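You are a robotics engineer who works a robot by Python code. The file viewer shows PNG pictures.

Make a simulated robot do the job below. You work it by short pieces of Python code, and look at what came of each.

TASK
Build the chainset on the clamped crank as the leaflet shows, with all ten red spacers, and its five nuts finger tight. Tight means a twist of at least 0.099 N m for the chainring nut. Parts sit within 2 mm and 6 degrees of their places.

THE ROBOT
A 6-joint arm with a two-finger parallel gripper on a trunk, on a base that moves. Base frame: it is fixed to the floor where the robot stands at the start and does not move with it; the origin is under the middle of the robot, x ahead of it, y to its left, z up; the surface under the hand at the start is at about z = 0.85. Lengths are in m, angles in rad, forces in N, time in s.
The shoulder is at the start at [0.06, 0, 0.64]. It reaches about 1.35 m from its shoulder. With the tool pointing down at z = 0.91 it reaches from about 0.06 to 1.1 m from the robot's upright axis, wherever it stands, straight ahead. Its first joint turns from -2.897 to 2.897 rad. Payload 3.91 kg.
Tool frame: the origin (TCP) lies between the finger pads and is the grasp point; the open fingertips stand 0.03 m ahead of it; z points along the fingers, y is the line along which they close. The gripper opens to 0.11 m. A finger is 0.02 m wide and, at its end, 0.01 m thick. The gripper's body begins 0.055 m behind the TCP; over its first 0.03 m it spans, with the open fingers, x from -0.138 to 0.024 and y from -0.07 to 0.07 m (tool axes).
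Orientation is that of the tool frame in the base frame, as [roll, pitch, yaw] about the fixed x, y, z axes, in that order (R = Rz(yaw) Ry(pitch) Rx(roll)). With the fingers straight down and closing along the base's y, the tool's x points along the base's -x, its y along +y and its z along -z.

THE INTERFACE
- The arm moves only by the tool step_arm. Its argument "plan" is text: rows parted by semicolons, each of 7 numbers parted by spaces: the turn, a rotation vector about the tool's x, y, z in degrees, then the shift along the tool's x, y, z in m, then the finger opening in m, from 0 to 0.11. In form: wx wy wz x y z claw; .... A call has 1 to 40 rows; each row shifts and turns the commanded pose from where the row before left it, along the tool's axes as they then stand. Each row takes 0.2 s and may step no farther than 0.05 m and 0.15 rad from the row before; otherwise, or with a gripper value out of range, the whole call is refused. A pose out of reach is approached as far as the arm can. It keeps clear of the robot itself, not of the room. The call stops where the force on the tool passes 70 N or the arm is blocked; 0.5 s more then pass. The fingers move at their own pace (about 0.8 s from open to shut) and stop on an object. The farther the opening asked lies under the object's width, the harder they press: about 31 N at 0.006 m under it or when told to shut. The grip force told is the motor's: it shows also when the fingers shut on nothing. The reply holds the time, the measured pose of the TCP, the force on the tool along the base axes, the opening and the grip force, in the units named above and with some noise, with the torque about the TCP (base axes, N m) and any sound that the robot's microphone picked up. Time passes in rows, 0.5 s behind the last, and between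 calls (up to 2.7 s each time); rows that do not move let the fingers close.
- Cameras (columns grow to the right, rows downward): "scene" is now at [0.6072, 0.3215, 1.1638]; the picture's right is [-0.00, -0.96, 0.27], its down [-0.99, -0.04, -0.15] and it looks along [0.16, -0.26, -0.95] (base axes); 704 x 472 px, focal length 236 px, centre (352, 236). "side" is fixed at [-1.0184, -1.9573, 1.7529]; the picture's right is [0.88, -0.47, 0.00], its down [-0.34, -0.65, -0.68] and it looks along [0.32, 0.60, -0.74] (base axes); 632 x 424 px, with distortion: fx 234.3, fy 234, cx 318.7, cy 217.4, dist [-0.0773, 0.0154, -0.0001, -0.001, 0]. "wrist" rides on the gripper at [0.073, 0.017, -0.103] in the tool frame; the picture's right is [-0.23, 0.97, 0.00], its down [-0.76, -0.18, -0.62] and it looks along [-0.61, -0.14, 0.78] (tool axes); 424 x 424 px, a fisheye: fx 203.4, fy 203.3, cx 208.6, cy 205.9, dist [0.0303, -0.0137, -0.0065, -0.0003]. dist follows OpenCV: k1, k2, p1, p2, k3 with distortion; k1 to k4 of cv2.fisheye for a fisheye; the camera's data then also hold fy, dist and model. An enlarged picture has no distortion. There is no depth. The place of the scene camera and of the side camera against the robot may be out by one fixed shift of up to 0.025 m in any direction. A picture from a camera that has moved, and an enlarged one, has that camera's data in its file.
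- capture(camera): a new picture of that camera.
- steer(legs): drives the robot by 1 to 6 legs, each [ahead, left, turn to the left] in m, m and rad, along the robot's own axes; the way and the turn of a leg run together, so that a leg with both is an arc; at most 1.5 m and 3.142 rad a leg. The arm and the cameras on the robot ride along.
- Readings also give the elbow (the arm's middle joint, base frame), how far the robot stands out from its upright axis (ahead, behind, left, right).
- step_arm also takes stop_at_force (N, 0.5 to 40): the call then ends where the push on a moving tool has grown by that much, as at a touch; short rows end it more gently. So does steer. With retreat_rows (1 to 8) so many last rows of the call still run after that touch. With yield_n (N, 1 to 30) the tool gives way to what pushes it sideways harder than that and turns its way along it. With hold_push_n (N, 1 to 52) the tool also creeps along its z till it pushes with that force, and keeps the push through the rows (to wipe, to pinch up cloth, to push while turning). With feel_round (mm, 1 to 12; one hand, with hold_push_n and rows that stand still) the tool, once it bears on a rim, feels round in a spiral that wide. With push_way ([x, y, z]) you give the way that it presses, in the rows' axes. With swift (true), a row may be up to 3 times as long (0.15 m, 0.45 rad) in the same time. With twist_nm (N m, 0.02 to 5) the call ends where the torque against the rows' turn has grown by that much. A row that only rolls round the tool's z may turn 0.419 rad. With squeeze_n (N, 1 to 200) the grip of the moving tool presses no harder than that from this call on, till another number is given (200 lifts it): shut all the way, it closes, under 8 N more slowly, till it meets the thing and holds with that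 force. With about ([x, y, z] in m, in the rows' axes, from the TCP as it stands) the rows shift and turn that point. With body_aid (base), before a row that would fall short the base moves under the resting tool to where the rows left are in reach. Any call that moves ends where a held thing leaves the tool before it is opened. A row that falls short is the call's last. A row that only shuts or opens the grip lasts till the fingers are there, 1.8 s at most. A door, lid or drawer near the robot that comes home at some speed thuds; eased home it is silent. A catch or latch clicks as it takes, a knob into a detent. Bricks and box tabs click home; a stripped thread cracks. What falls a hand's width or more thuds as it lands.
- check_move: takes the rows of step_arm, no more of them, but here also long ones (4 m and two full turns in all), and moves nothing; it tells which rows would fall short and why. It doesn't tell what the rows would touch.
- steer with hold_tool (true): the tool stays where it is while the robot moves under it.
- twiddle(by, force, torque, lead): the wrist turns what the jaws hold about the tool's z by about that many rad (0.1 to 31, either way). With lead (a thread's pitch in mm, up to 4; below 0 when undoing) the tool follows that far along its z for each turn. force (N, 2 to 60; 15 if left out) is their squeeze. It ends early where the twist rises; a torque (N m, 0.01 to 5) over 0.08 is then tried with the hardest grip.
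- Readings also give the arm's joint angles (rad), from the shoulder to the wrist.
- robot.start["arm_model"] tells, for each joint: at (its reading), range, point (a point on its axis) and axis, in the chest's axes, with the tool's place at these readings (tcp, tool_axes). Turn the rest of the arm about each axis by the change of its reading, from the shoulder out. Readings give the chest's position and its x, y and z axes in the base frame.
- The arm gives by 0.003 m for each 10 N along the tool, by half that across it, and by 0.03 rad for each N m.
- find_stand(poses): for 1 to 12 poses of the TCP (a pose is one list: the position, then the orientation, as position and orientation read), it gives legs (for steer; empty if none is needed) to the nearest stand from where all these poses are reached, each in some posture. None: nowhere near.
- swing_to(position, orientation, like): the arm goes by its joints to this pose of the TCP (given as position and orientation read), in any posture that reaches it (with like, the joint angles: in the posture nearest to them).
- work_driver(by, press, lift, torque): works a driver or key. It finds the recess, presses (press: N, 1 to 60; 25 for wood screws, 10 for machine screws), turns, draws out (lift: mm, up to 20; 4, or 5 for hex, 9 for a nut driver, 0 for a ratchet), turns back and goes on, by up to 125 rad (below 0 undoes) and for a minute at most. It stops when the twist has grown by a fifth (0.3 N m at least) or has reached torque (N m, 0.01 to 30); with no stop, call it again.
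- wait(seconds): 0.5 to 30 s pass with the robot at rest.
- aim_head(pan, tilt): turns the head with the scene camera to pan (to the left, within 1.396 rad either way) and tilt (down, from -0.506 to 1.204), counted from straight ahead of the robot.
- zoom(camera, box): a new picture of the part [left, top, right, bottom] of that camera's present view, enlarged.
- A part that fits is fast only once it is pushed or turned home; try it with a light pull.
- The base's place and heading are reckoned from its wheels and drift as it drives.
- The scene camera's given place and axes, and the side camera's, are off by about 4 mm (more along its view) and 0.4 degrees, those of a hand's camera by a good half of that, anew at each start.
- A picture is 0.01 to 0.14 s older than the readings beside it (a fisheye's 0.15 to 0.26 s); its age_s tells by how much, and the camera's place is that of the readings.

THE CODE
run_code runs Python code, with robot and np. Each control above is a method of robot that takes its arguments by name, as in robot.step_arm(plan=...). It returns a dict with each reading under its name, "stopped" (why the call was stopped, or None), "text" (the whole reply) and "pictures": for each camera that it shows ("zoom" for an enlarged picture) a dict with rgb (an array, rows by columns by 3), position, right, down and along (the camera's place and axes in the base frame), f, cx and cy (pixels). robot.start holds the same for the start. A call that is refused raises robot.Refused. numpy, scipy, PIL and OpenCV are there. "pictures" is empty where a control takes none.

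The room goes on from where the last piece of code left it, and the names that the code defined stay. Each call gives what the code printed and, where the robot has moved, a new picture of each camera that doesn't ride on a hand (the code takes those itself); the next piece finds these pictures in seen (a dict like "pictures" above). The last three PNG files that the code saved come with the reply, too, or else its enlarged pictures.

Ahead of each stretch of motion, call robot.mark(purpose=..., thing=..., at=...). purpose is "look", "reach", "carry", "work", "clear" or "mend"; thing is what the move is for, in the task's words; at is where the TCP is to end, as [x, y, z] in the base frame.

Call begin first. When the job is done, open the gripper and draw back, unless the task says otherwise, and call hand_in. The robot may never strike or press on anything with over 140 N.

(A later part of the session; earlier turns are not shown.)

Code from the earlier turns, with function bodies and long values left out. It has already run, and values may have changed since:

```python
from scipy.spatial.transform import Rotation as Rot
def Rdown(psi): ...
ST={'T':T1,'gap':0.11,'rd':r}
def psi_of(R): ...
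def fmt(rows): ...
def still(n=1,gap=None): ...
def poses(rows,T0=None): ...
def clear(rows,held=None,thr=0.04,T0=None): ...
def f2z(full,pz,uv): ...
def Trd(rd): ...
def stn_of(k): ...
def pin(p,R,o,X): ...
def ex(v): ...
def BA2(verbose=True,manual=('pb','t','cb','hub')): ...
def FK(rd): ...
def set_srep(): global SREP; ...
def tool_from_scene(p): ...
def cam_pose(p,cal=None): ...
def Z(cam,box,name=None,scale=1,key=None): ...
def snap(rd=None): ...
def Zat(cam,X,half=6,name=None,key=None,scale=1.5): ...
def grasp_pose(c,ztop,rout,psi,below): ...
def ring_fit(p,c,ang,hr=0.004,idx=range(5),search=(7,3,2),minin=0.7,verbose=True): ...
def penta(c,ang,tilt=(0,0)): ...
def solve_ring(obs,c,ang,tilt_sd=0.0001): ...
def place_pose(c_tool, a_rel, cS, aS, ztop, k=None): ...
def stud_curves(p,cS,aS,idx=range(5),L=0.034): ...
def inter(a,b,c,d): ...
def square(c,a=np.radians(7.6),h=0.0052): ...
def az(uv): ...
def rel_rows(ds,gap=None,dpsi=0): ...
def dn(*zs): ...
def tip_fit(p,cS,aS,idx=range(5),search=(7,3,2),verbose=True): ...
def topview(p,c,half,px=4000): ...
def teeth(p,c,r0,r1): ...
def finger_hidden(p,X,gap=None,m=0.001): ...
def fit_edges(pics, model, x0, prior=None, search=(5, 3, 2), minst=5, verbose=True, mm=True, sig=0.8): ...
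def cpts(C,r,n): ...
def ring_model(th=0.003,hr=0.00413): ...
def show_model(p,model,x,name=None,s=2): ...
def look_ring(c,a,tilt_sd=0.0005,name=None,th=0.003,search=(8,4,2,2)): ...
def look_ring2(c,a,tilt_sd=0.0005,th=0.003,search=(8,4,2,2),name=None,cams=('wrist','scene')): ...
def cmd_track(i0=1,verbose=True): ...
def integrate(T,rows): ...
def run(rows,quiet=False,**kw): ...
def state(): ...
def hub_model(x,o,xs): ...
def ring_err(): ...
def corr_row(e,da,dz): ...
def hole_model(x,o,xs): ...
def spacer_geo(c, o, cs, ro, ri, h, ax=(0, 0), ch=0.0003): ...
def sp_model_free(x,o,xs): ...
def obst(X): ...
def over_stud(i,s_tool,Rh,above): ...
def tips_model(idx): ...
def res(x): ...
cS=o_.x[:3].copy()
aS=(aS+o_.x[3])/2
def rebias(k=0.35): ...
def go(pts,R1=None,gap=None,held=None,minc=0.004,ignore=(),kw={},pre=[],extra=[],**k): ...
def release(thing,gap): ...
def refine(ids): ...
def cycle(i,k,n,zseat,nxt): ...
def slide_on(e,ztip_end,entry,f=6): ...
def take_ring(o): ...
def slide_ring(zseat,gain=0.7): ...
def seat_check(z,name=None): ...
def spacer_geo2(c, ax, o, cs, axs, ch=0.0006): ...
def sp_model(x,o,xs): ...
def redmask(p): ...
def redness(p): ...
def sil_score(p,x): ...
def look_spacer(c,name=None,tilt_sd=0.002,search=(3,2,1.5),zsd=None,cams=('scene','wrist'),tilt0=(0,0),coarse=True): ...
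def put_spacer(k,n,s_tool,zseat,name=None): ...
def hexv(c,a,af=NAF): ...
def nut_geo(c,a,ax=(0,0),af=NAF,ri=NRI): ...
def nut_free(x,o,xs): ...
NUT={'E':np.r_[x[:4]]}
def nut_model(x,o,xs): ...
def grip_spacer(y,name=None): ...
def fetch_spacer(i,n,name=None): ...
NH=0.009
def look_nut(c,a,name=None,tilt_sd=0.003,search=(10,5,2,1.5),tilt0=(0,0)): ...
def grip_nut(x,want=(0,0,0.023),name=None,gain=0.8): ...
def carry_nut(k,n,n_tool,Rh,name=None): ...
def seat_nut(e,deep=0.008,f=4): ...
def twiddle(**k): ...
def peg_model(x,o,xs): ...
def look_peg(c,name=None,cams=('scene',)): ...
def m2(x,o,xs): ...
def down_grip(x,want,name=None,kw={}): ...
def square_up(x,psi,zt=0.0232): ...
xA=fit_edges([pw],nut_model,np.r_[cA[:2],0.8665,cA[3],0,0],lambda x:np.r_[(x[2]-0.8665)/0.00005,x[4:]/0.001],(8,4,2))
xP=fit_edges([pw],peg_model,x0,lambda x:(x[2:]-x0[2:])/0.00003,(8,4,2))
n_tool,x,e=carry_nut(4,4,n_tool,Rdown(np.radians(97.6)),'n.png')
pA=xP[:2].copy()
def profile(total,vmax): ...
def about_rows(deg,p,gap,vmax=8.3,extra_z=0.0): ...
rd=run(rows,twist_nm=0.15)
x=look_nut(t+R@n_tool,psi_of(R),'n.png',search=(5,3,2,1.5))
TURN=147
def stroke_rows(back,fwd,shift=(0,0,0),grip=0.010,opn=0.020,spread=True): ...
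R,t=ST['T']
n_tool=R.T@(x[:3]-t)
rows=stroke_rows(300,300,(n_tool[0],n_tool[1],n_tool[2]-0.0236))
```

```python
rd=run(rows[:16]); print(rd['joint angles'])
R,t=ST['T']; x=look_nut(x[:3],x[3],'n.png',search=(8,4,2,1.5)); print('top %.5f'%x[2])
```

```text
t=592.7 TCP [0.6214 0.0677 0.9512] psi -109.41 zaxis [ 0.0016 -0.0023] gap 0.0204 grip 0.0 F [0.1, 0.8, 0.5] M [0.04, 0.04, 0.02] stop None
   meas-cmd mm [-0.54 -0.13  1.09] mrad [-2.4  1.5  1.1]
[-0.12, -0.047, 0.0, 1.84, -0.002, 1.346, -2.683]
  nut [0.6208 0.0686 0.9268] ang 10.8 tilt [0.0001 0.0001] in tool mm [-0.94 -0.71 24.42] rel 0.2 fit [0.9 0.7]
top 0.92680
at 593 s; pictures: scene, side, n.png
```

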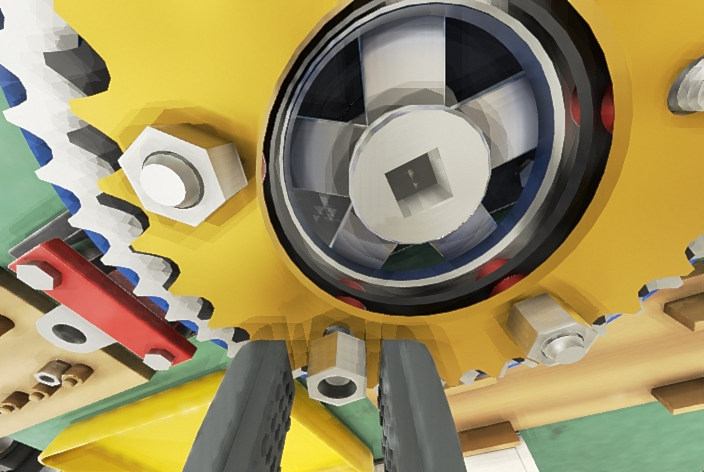

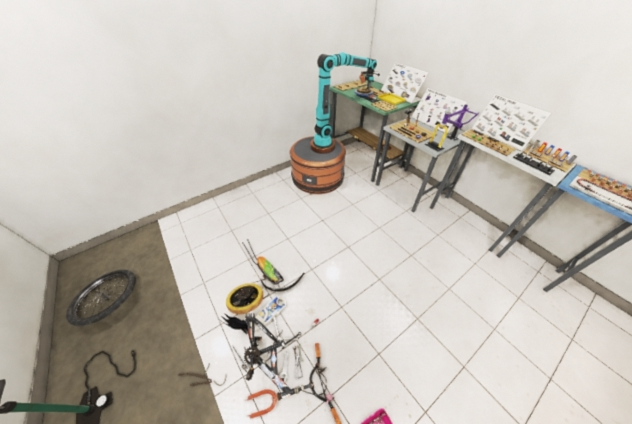

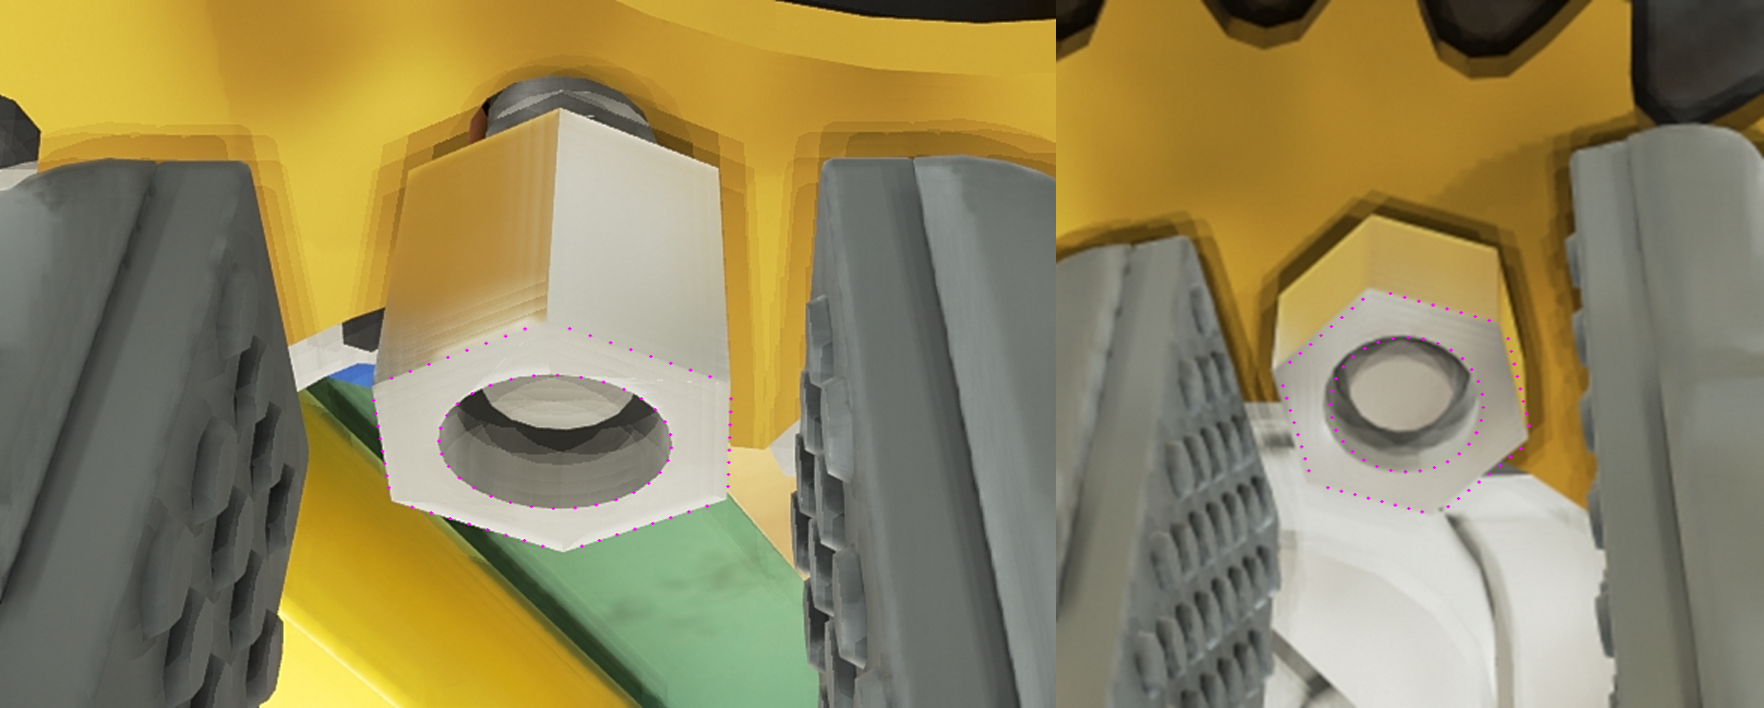

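```python
def fwd_rows(fwd,grip=0.010,shift=(0,0,0),spread=True):
    rows=[np.r_[0,0,0,shift,grip]]; pf=profile(fwd,23.5); dz=0.00125*fwd/360
    for i,a in enumerate(pf):
        z=0.00125*a/360 if spread else (dz/2 if i in(0,len(pf)-1) else 0)
        rows.append(np.r_[0,0,a,0,0,z,grip])
    return rows
SPREAD=True
rows=fwd_rows(300,shift=(-0.0005,-0.0005,0.0005)); rows=[rows[0],np.r_[0,0,0,0,0,0,0.010]]+rows[1:]
try: rd=run(rows)
except robot.Refused as ex_:
    print('refused',ex_); SPREAD=False
    rows=fwd_rows(300,shift=(-0.0005,-0.0005,0.0005),spread=False); rows=[rows[0],np.r_[0,0,0,0,0,0,0.010]]+rows[1:]; rd=run(rows)
TURN+=300; print(rd['joint angles'])
R,t=ST['T']; x=look_nut(x[:3]-[0,0,0.001],psi_of(R),'n.png',search=(8,4,2,1.5)); print('top %.5f'%x[2],'expected %.5f'%(0.92723-0.00125*TURN/360))
```

```text
t=596.9 TCP [0.6212 0.0683 0.9498] psi -49.74 zaxis [ 0.0063 -0.0004] gap 0.0124 grip 12.2 F [3.0, -0.5, 4.0] M [0.03, -0.06, 0.01] stop None
   meas-cmd mm [-0.44 -0.22  1.25] mrad [-0.6 -3.3 -4.5]
[-0.122, -0.049, 0.0, 1.843, -0.002, 1.339, 2.56]
  nut [0.621  0.0678 0.9257] ang 10.2 tilt [ 0.0002 -0.0003] in tool mm [-0.62  0.05 24.18] rel -0.0 fit [0.93 0.89]
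top 0.92566 expected 0.92568
at 597 s; pictures: scene, side, n.png
```

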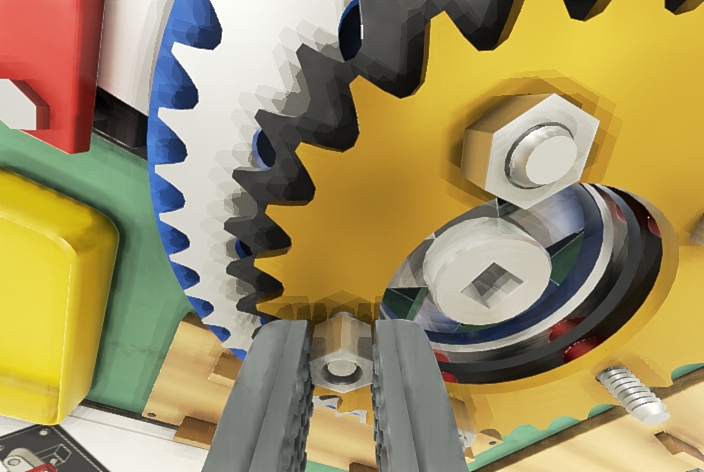

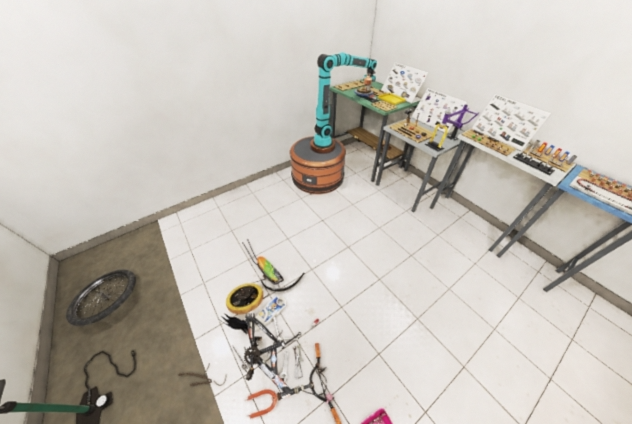

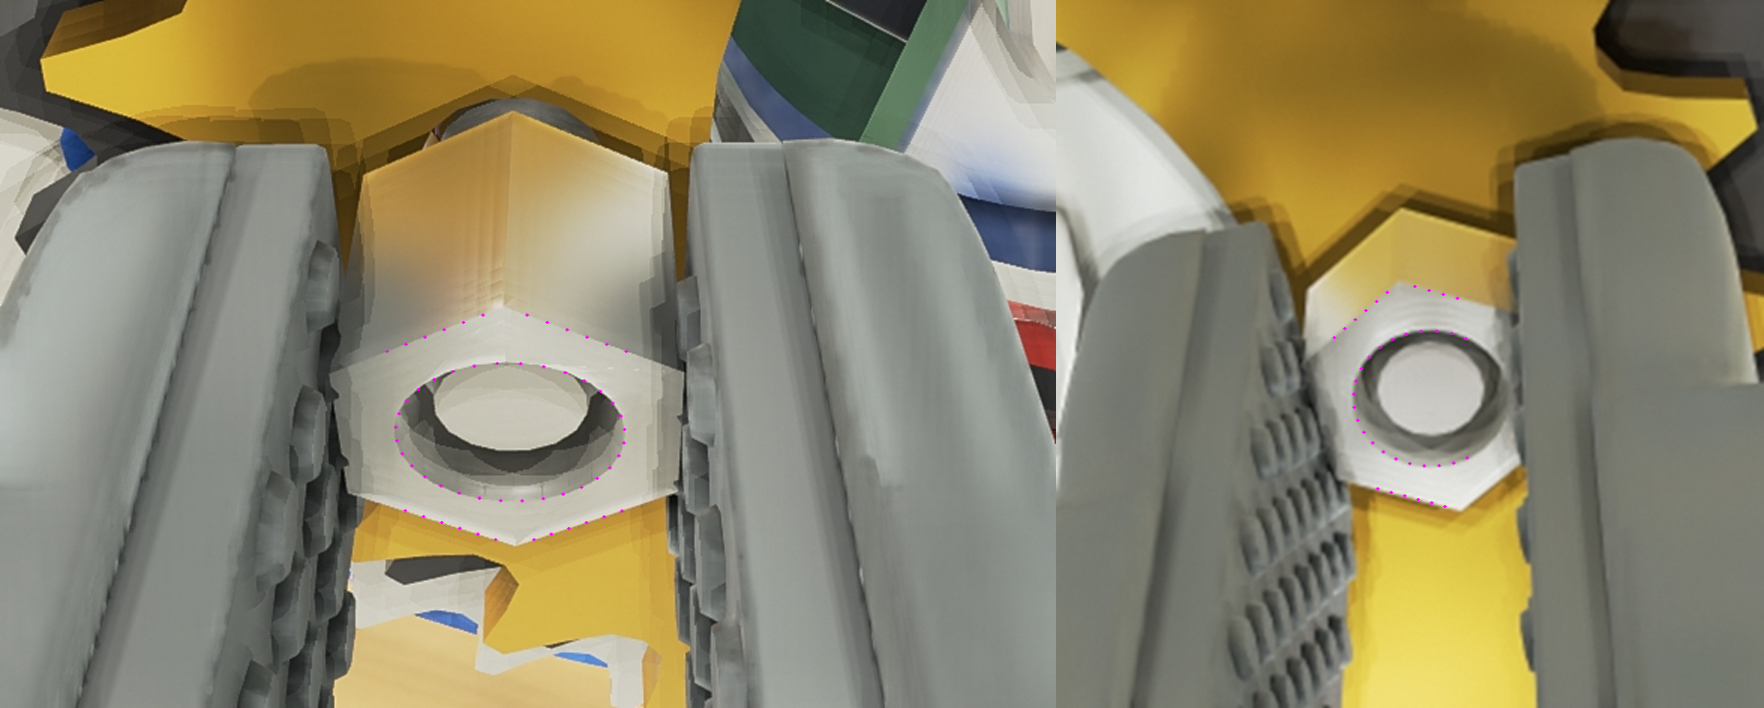

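```python
def full_stroke(x,shift=(0,0,0),back=300,fwd=300,name=None):
    global TURN
    rd=run(stroke_rows(back,fwd,shift)); assert not rd['stopped']; TURN+=fwd
    R,t=ST['T']; exp=Z0-0.00125*TURN/360
    x=look_nut(np.r_[x[:2],exp],psi_of(R),name,search=(6,3,2,1.5)); print('  turn',TURN,'top %.5f expected %.5f'%(x[2],exp),'j7',rd['joint angles'][6])
    assert abs(x[2]-exp)<0.0003 and abs(rd['wrist_torque'][2])<0.08 and np.linalg.norm(rd['ft_force'])<12
    return x
Z0=0.92723
for i in range(3): x=full_stroke(x,name='n.png')
```

```text
t=605.2 TCP [0.6207 0.0678 0.9478] psi -49.56 zaxis [ 0.007  -0.0005] gap 0.0124 grip 12.7 F [2.4, -0.5, 1.0] M [-0.01, -0.06, 0.0] stop None
   meas-cmd mm [-1.04 -0.71  0.21] mrad [-0.7 -4.  -1.5]
  nut [0.621  0.0678 0.9246] ang 10.4 tilt [0.0003 0.    ] in tool mm [ 0.15  0.07 23.13] rel -0.1 fit [0.98 1.  ]
  turn 747 top 0.92464 expected 0.92464 j7 2.557
t=613.1 TCP [0.6207 0.0677 0.9466] psi -49.47 zaxis [ 0.0014 -0.0012] gap 0.0124 grip 11.3 F [1.2, -0.3, 0.0] M [0.01, 0.0, -0.02] stop None
   meas-cmd mm [-0.98 -0.75  0.12] mrad [-1.4  1.6  0.2]
  nut [0.6209 0.0677 0.9236] ang 10.7 tilt [0.0004 0.    ] in tool mm [ 0.14  0.05 23.02] rel 0.2 fit [0.98 1.  ]
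  turn 1047 top 0.92361 expected 0.92359 j7 2.555
t=621.0 TCP [0.6208 0.0678 0.9451] psi -49.48 zaxis [ 0.0007 -0.0019] gap 0.0124 grip 12.6 F [1.4, 0.3, -0.5] M [-0.06, -0.03, 0.02] stop None
   meas-cmd mm [-0.89 -0.67 -0.39] mrad [-2.   2.3 -0. ]
  nut [0.6209 0.0678 0.9226] ang 10.6 tilt [ 0.0008 -0.0006] in tool mm [ 0.07  0.06 22.51] rel 0.1 fit [0.84 0.84]
  turn 1347 top 0.92257 expected 0.92255 j7 2.555
at 621 s; pictures: scene, side, n.png
```

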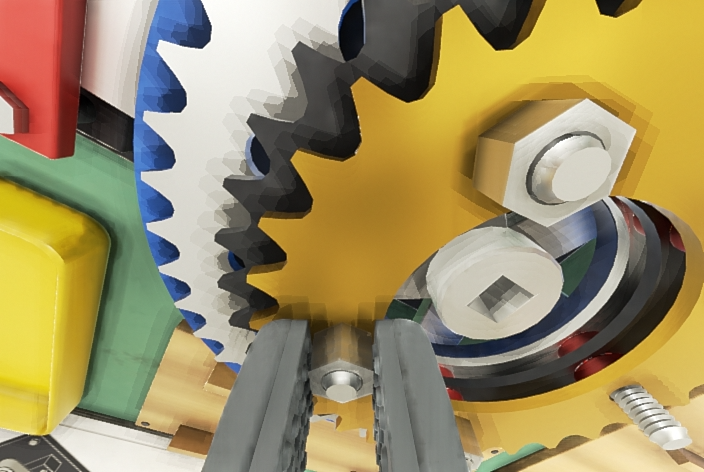

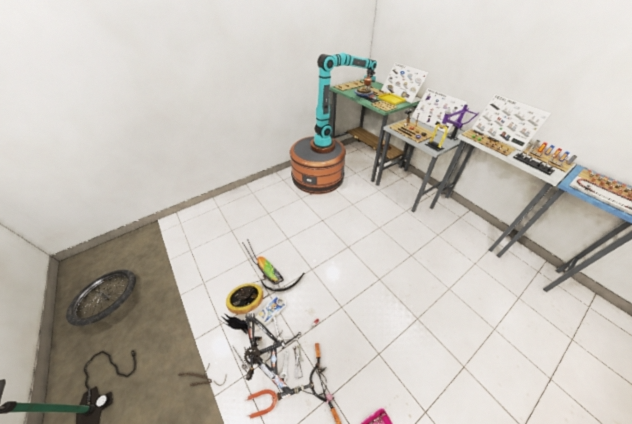

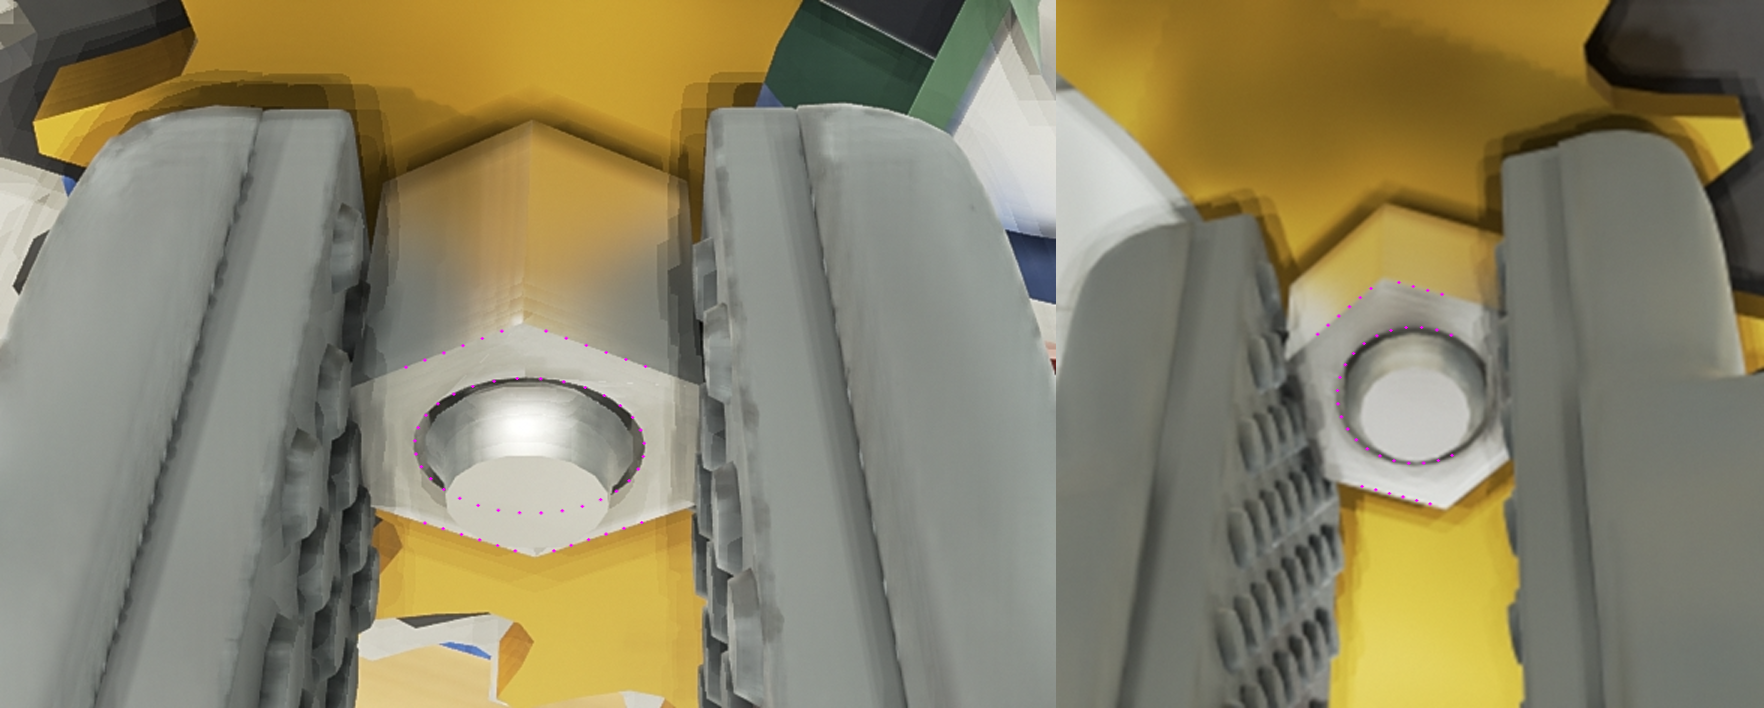

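```python
x=full_stroke(x,shift=(0,0,-0.0006),back=240,fwd=95)
def snug(x,n=36,step=2.5,tw=0.12):
    global TURN
    p0=psi_of(ST['T'][0])
    rd=run([np.r_[0,0,step,0,0,0.00125*step/360,0.0] for _ in range(n)],twist_nm=tw); ST['gap']=0.0
    R,t=ST['T']; d=(np.degrees(p0-psi_of(R))+90)%360-90; TURN+=d
    x=look_nut(np.r_[x[:2],0.9221],psi_of(R),'n.png',search=(6,3,2,1.5)); print('  turned %.1f total %.1f top %.5f'%(d,TURN,x[2])); return x,rd
x,rd=snug(x)
```

```text
t=627.2 TCP [0.6222 0.0678 0.9457] psi 95.38 zaxis [0.0041 0.0014] gap 0.0124 grip 12.1 F [3.5, 0.4, 0.0] M [0.0, -0.07, -0.02] stop None
   meas-cmd mm [ 0.46 -0.64 -0.02] mrad [ 1.3 -1.  -2.5]
  nut [0.6219 0.0678 0.9222] ang 35.8 tilt [-0.0003  0.0006] in tool mm [ 0.38 -0.02 23.52] rel 0.4 fit [0.73 0.75]
  turn 1442 top 0.92218 expected 0.92222 j7 0.026
t=629.8 TCP [0.6218 0.0678 0.9457] psi 79.48 zaxis [ 0.0076 -0.0018] gap 0.0123 grip 31.3 F [2.0, -0.8, 0.0] M [0.0, -0.02, -0.03] stop stopped in row 8: the torque grew by the amount asked; the commanded pose is now the measured one
   > stopped in row 8: the torque grew by the amount asked; the commanded pose is now the measured one
   meas-cmd mm [0. 0. 0.] mrad [0. 0. 0.]
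  nut [0.6218 0.0677 0.9222] ang 20.6 tilt [-0.0002  0.0005] in tool mm [ 0.18 -0.04 23.53] rel 1.2 fit [0.62 0.79]
  turned 15.9 total 1457.9 top 0.92219
at 630 s; pictures: scene, side, n.png
```

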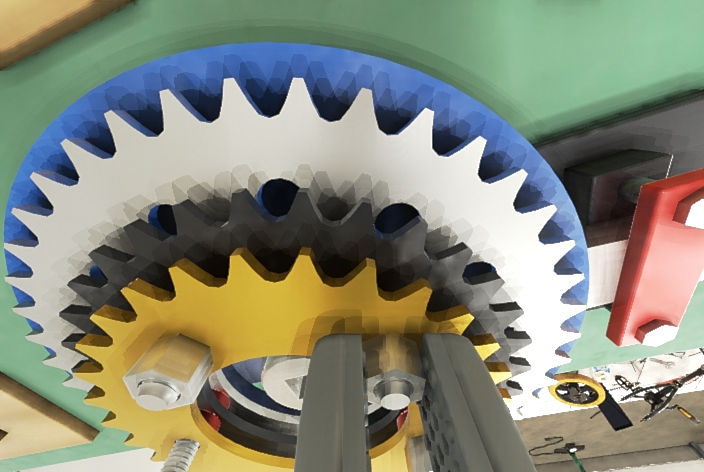

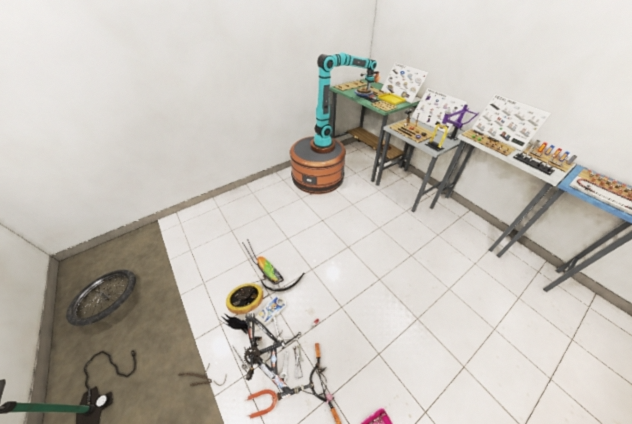

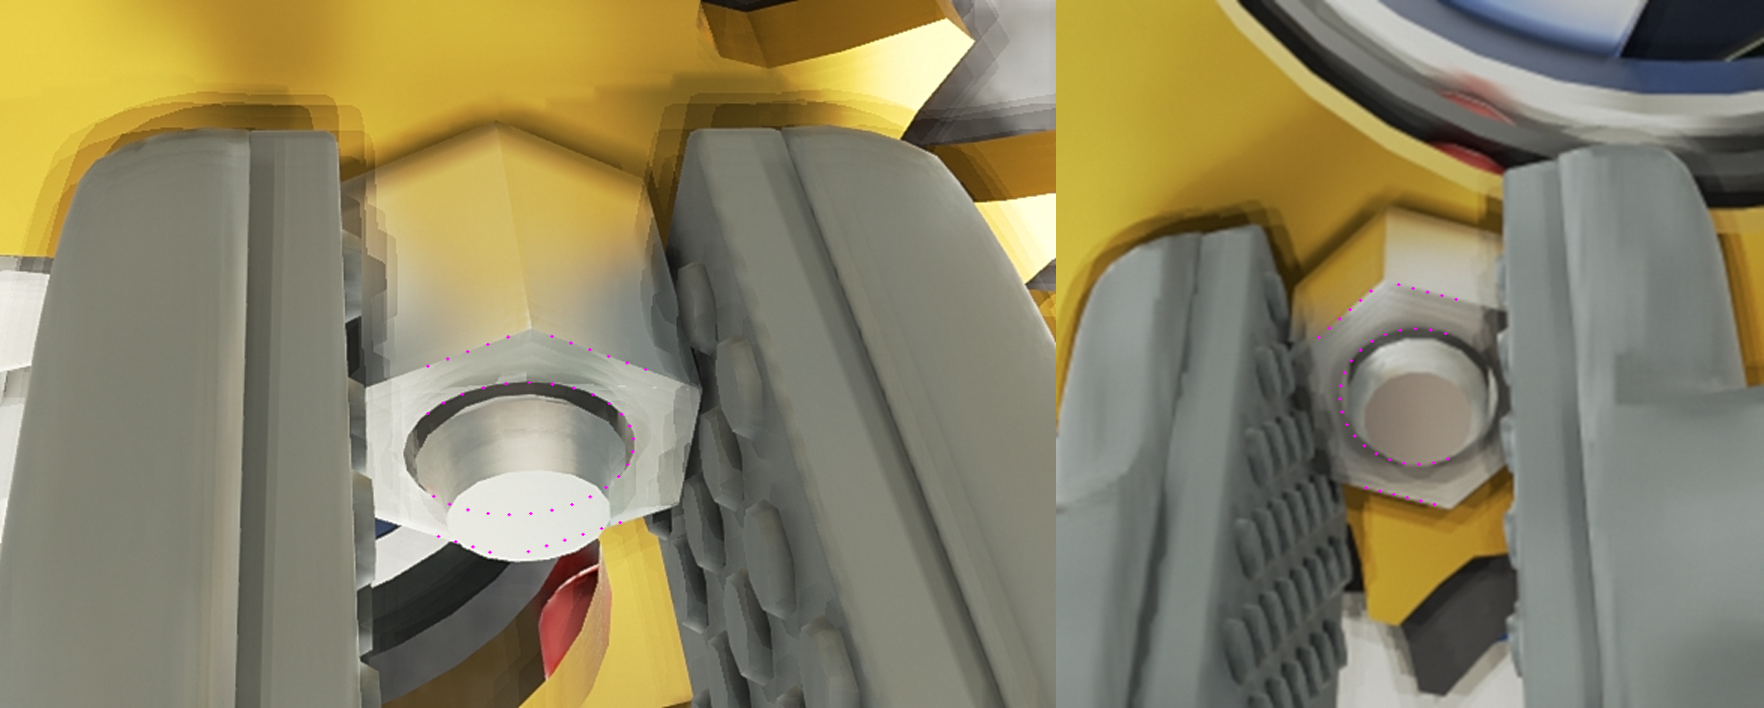

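```python
rd=run([np.r_[0,0,1.0,0,0,0,0.0] for _ in range(2)]+still(1,0.0))
xb=look_nut(x[:3],x[3])
```

```text
t=630.5 TCP [0.6218 0.0678 0.9457] psi 78.10 zaxis [ 0.0069 -0.0017] gap 0.0123 grip 31.0 F [0.6, 0.3, 0.1] M [0.05, -0.06, 0.13] stop None
   meas-cmd mm [ 0.02  0.01 -0.07] mrad [-0.   0.7 10.9]
  nut [0.6218 0.0677 0.9221] ang 19.5 tilt [-0.0005  0.0004] in tool mm [ 0.17 -0.03 23.51] rel 1.4 fit [0.68 0.79]
at 631 s; pictures: scene, side, 838_zoom.png, 839_zoom.png
```

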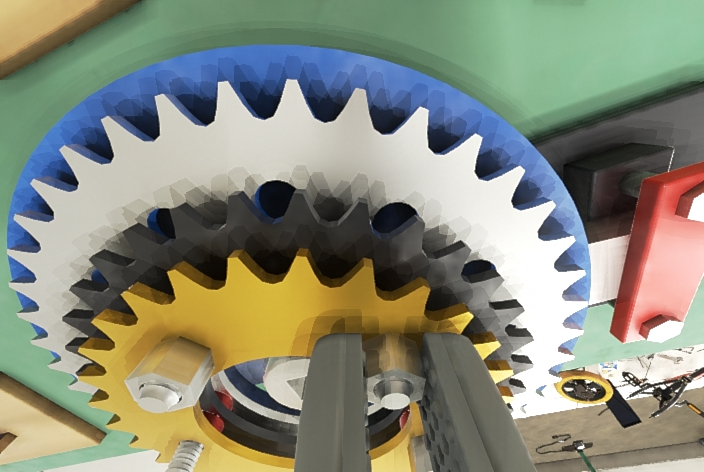

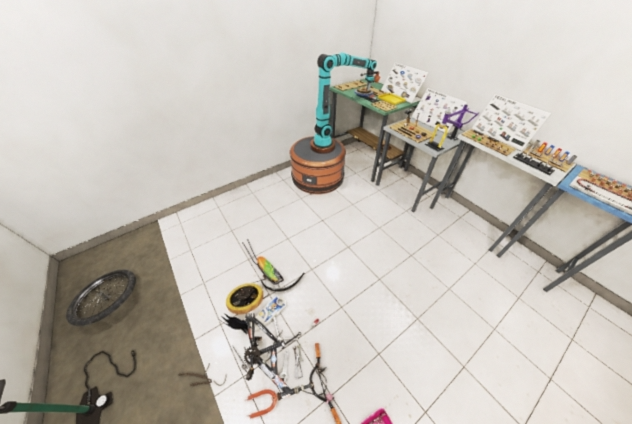

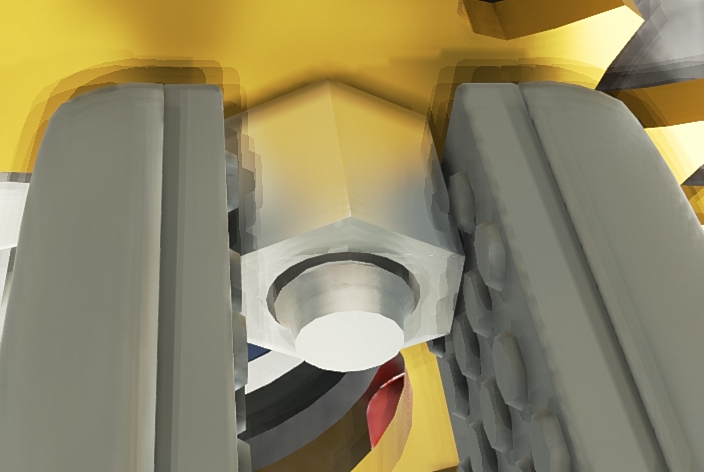

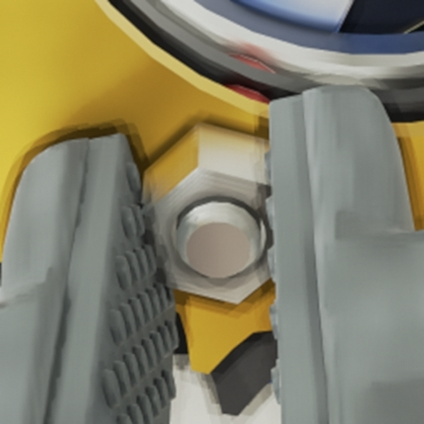

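```python
rd=run([np.r_[0,0,1.5,0,0,0,0.0] for _ in range(2)]+still(1,0.0))
xb=look_nut(xb[:3],xb[3])
```

```text
t=631.3 TCP [0.6218 0.0678 0.9457] psi 75.02 zaxis [ 0.0057 -0.0022] gap 0.0123 grip 30.8 F [-0.5, -0.6, -0.4] M [0.0, -0.01, 0.14] stop None
   meas-cmd mm [ 0.01 -0.03 -0.02] mrad [-0.5  1.8  9.4]
  nut [0.6218 0.0677 0.9222] ang 16.6 tilt [-0.0003  0.0003] in tool mm [ 0.17 -0.02 23.51] rel 1.6 fit [0.62 0.82]
at 631 s; pictures: scene, side, 844_zoom.png, 845_zoom.png
```

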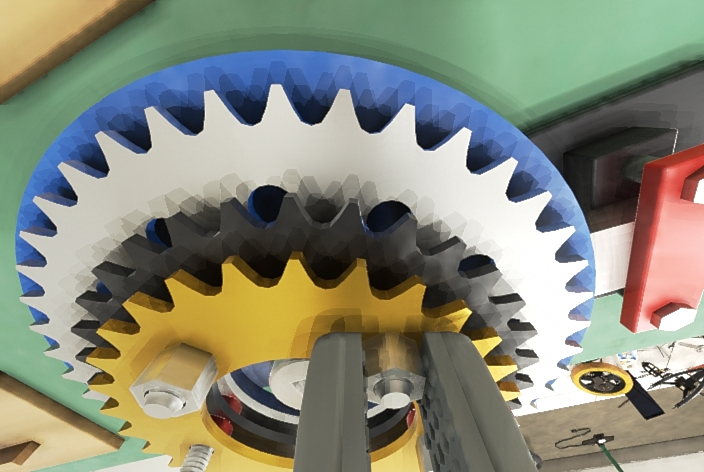

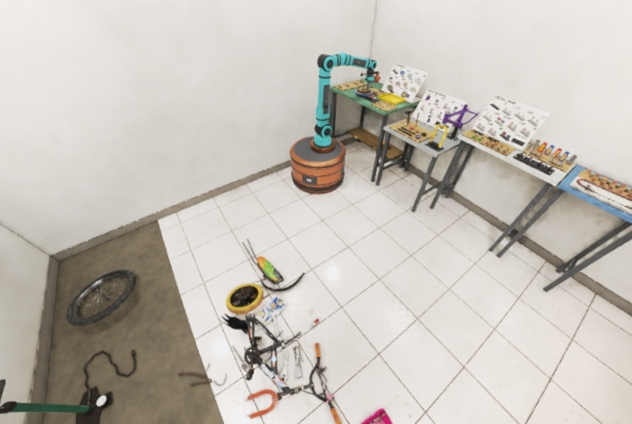

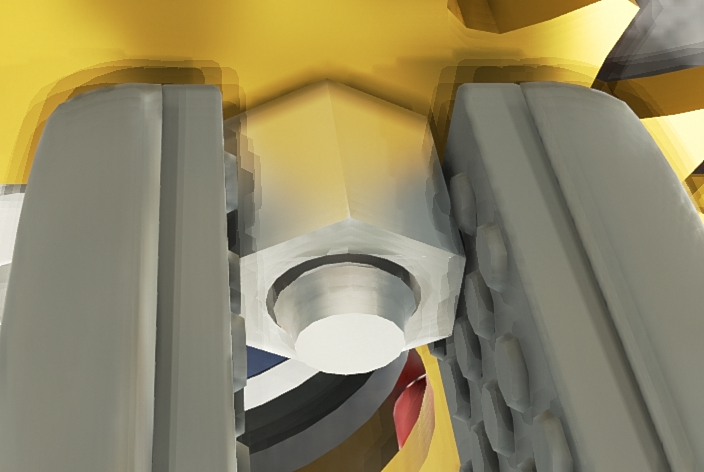

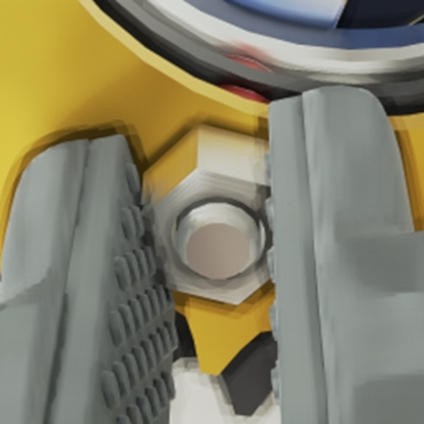

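```python
r_=robot.capture(camera='scene'); print([k for k in r_.keys()]); print(r_['text'])
r_=robot.check_move(plan='0 0 0 0 0 0 0'); print([k for k in r_.keys()])
```

```text
['stopped', 'text', 'taken', 'pictures']
taken
['stopped', 'text', 'every row is in reach', 'pictures']
at 631 s; pictures: scene, side
```

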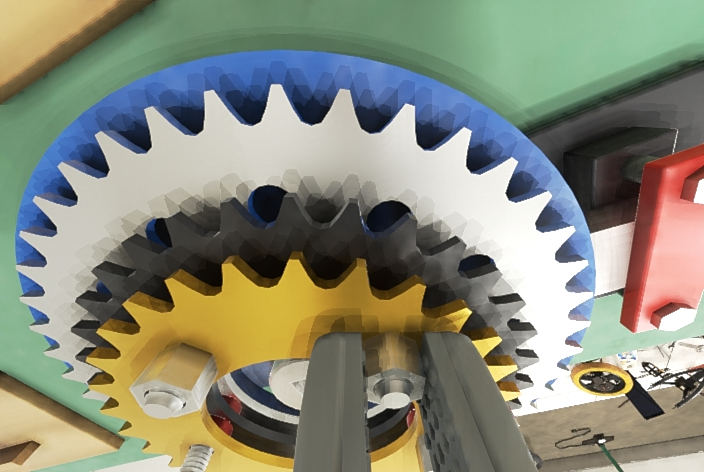

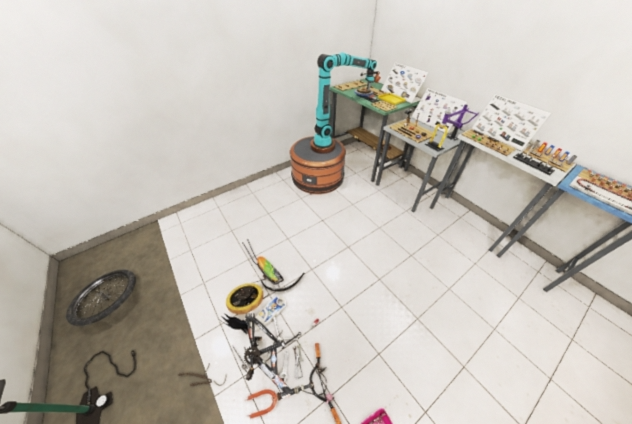

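```python
rd=run([np.r_[0,0,1.5,0,0,0,0.0] for _ in range(4)]+still(1,0.0),twist_nm=0.12)
xb=look_nut(xb[:3],psi_of(ST['T'][0]))
```

```text
t=632.4 TCP [0.6218 0.0677 0.9456] psi 69.20 zaxis [ 0.0048 -0.0022] gap 0.0126 grip 31.2 F [0.5, 1.4, 0.3] M [0.01, -0.01, 0.22] stop None
   meas-cmd mm [-0.05 -0.1  -0.08] mrad [-0.6  2.8 12.7]
  nut [0.6218 0.0677 0.9221] ang 11.6 tilt [0.     0.0008] in tool mm [ 0.12 -0.02 23.51] rel 2.4 fit [0.67 0.82]
at 632 s; pictures: scene, side, 853_zoom.png, 854_zoom.png
```

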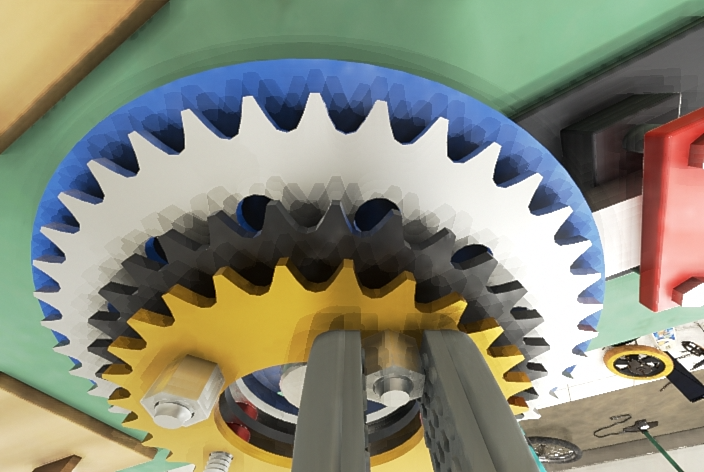

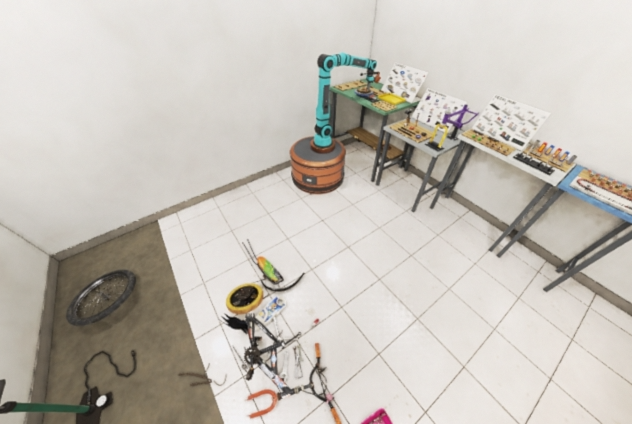

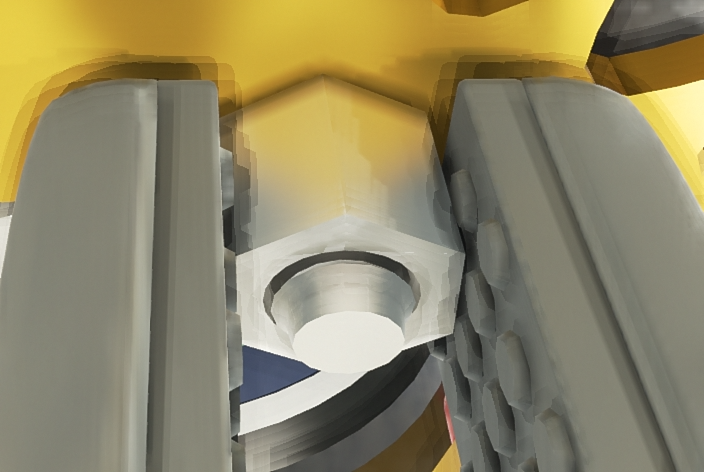

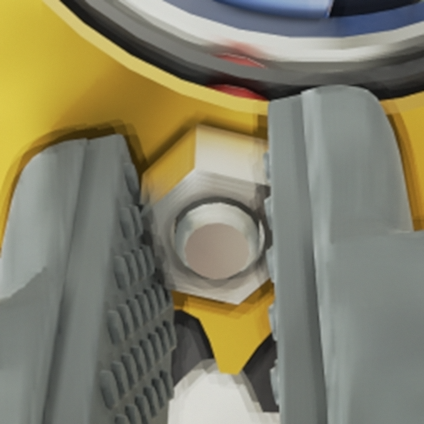

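```python
rd=release('chainring nut 4',0.020)
xb=look_nut(xb[:3],xb[3])
c=NUT['A']; Rg=Rdown(np.radians(117.5)); g=np.r_[c[:2],0.9025]+0.0062*Rg[:,0]+[-0.0006,0.0007,0]; t0=ST['C'][1]
robot.mark(purpose='reach',thing='chainring nut 5',at=[float(g[0]),float(g[1]),float(c[2]+0.0237)])
rd=go([[t0[0],t0[1],0.976],[g[0],g[1],0.966],g],Rg,gap=0.018,gap_at=0.3,blend=[0.017,0.04],rot=(0.2,0.75),extra=still(2,0.018))
x=look_nut(np.r_[c[:2],0.8666],c[3],'n.png',search=(7,4,2,1.5))
R,t=ST['T']
pA_=look_peg(pA+x[:2]-c[:2],'d.png'); print('peg A in tool',R.T@(np.r_[pA_[:3]]-t)*1000)
pB_=look_peg([0.6624,-0.1728],'b.png'); print('peg B in tool',R.T@(np.r_[pB_[:3]]-t)*1000)
```

```text
t=632.9 TCP [0.6217 0.0682 0.9455] psi 68.63 zaxis [ 0.0035 -0.0025] gap 0.0205 grip 0.1 F [0.4, -0.7, 0.0] M [0.02, 0.01, -0.02] stop None
   > mean force: [0.55, 0.45, 0.24]
   meas-cmd mm [-0.1   0.37 -0.22] mrad [-0.8  4.1  2.7]
  nut [0.6218 0.0677 0.9222] ang 11.5 tilt [-0.0001  0.0009] in tool mm [-0.17 -0.37 23.32] rel 2.9 fit [0.72 0.81]
rows 16 clearance: {'fingers-studs': (-0.007, 0)}
t=637.0 TCP [ 0.6451 -0.1508  0.9031] psi 117.72 zaxis [ 0.0003 -0.0013] gap 0.0185 grip 0.1 F [0.2, 0.9, -0.8] M [0.03, -0.04, 0.01] stop None
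   > mean force: [-0.1, -0.14, 0.24]
   meas-cmd mm [ 0.97 -0.67  0.63] mrad [-1.3 -0.2  3.9]
  nut [ 0.6501 -0.1484  0.8665] ang 59.2 tilt [-0.0009  0.0007] in tool mm [-5.58 -0.19 36.63] rel 1.5 fit [1.   0.94]
  edges [('s', 75, 0.71)]
  peg [ 0.658  -0.1372  0.8655  0.0061  0.8689  0.0026]
peg A in tool [-17.7906   6.0965  37.6171]
  edges [('s', 62, 0.85)]
  peg [ 0.6626 -0.1725  0.8655  0.0061  0.8688  0.0027]
peg B in tool [ -5.4135 -27.3141  37.663 ]
at 637 s; pictures: scene, side, n.png, d.png, b.png
```

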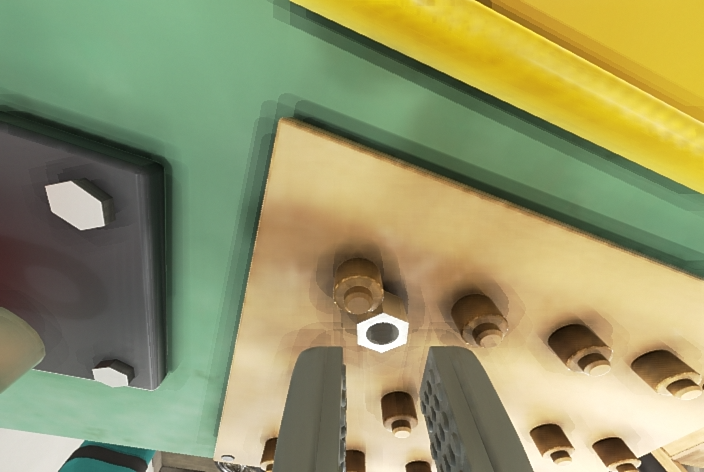

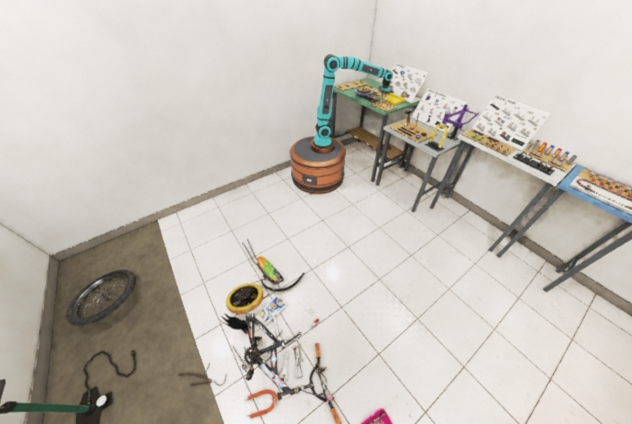

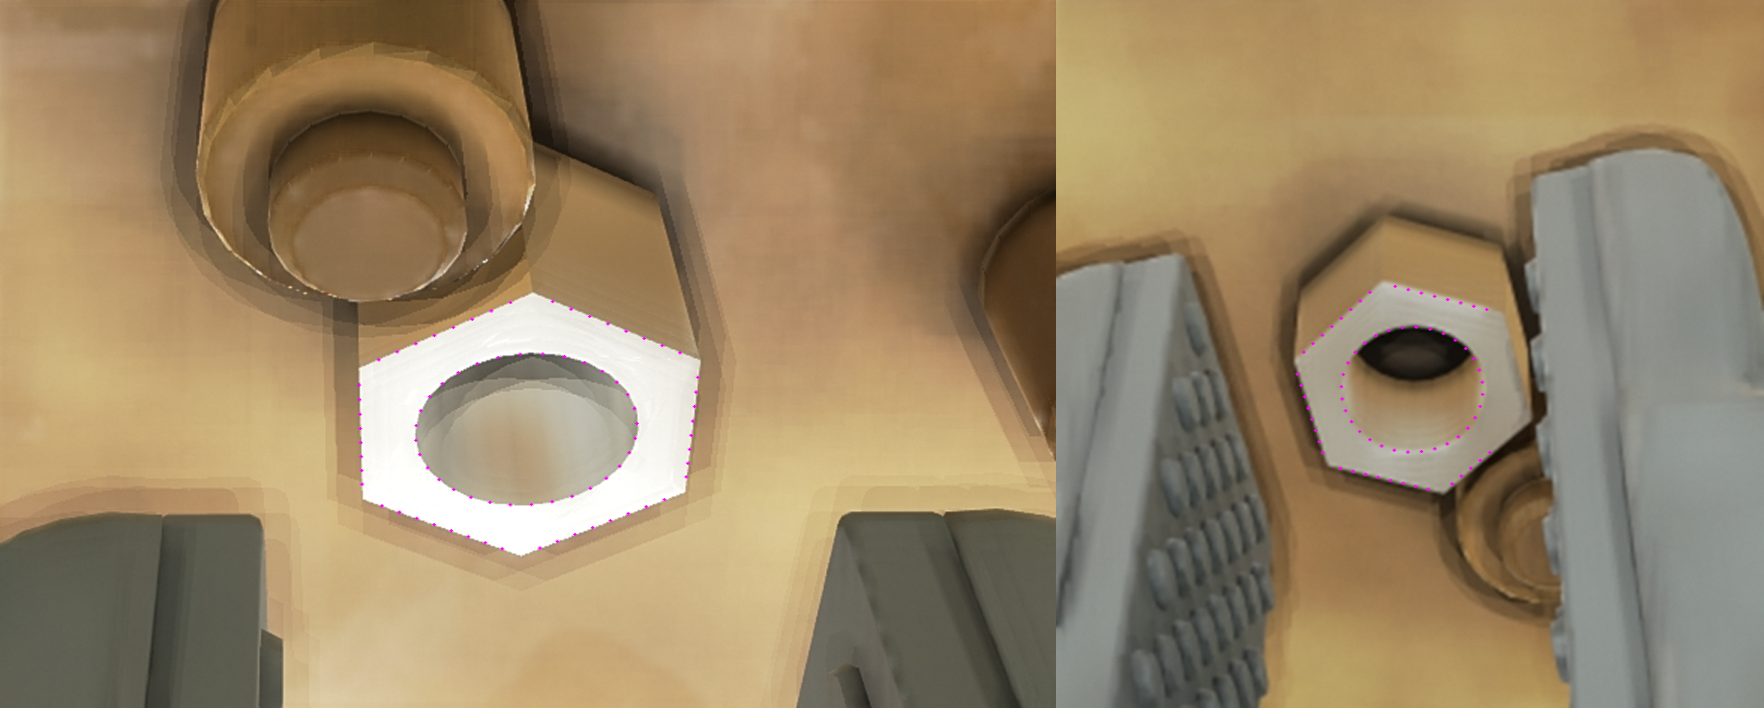

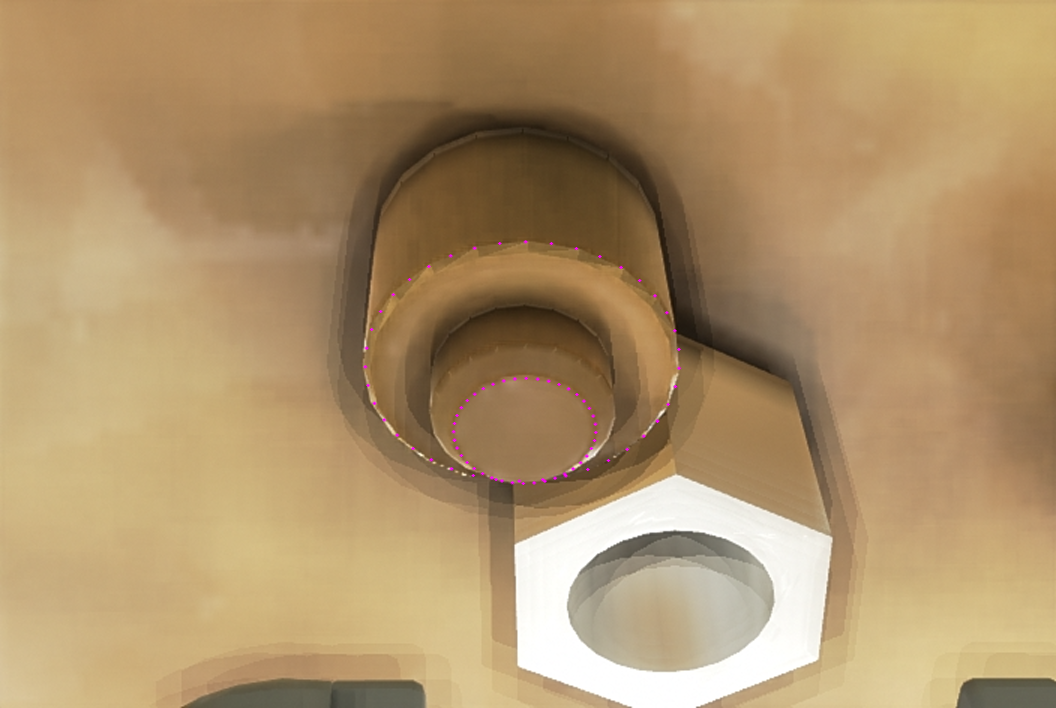

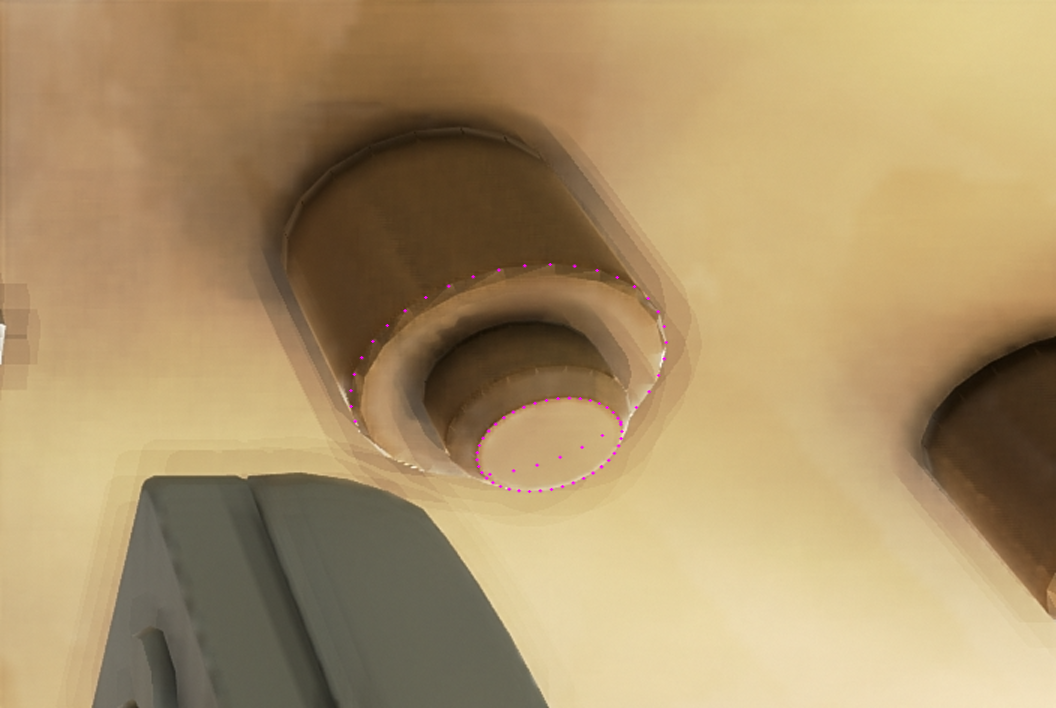

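```python
n_tool,x=down_grip(x,(-0.0056,-0.0003,0.0233),'n.png',kw=dict(stop_at_force=6))
R,t=ST['T']; print('pegs in tool',R.T@(pA_[:3]-t)*1000,R.T@(pB_[:3]-t)*1000)
```

```text
t=638.9 TCP [ 0.645  -0.15    0.8893] psi 117.73 zaxis [-0.0013 -0.0004] gap 0.0123 grip 30.9 F [-0.1, -1.1, 1.1] M [0.02, 0.02, 0.01] stop None
   > mean force: [-0.15, 0.03, 0.25]
   meas-cmd mm [ 0.66  0.31 -0.11] mrad [0.  1.3 2.7]
  nut [ 0.65   -0.1474  0.8666] ang 57.6 tilt [-0.0037  0.0111] in tool mm [-5.59 -0.04 22.67] rel -0.1 fit [0.98 0.97]
pegs in tool [-17.4519   5.3183  23.7569] [ -5.0703 -28.0907  23.7667]
at 639 s; pictures: scene, side, n.png
```

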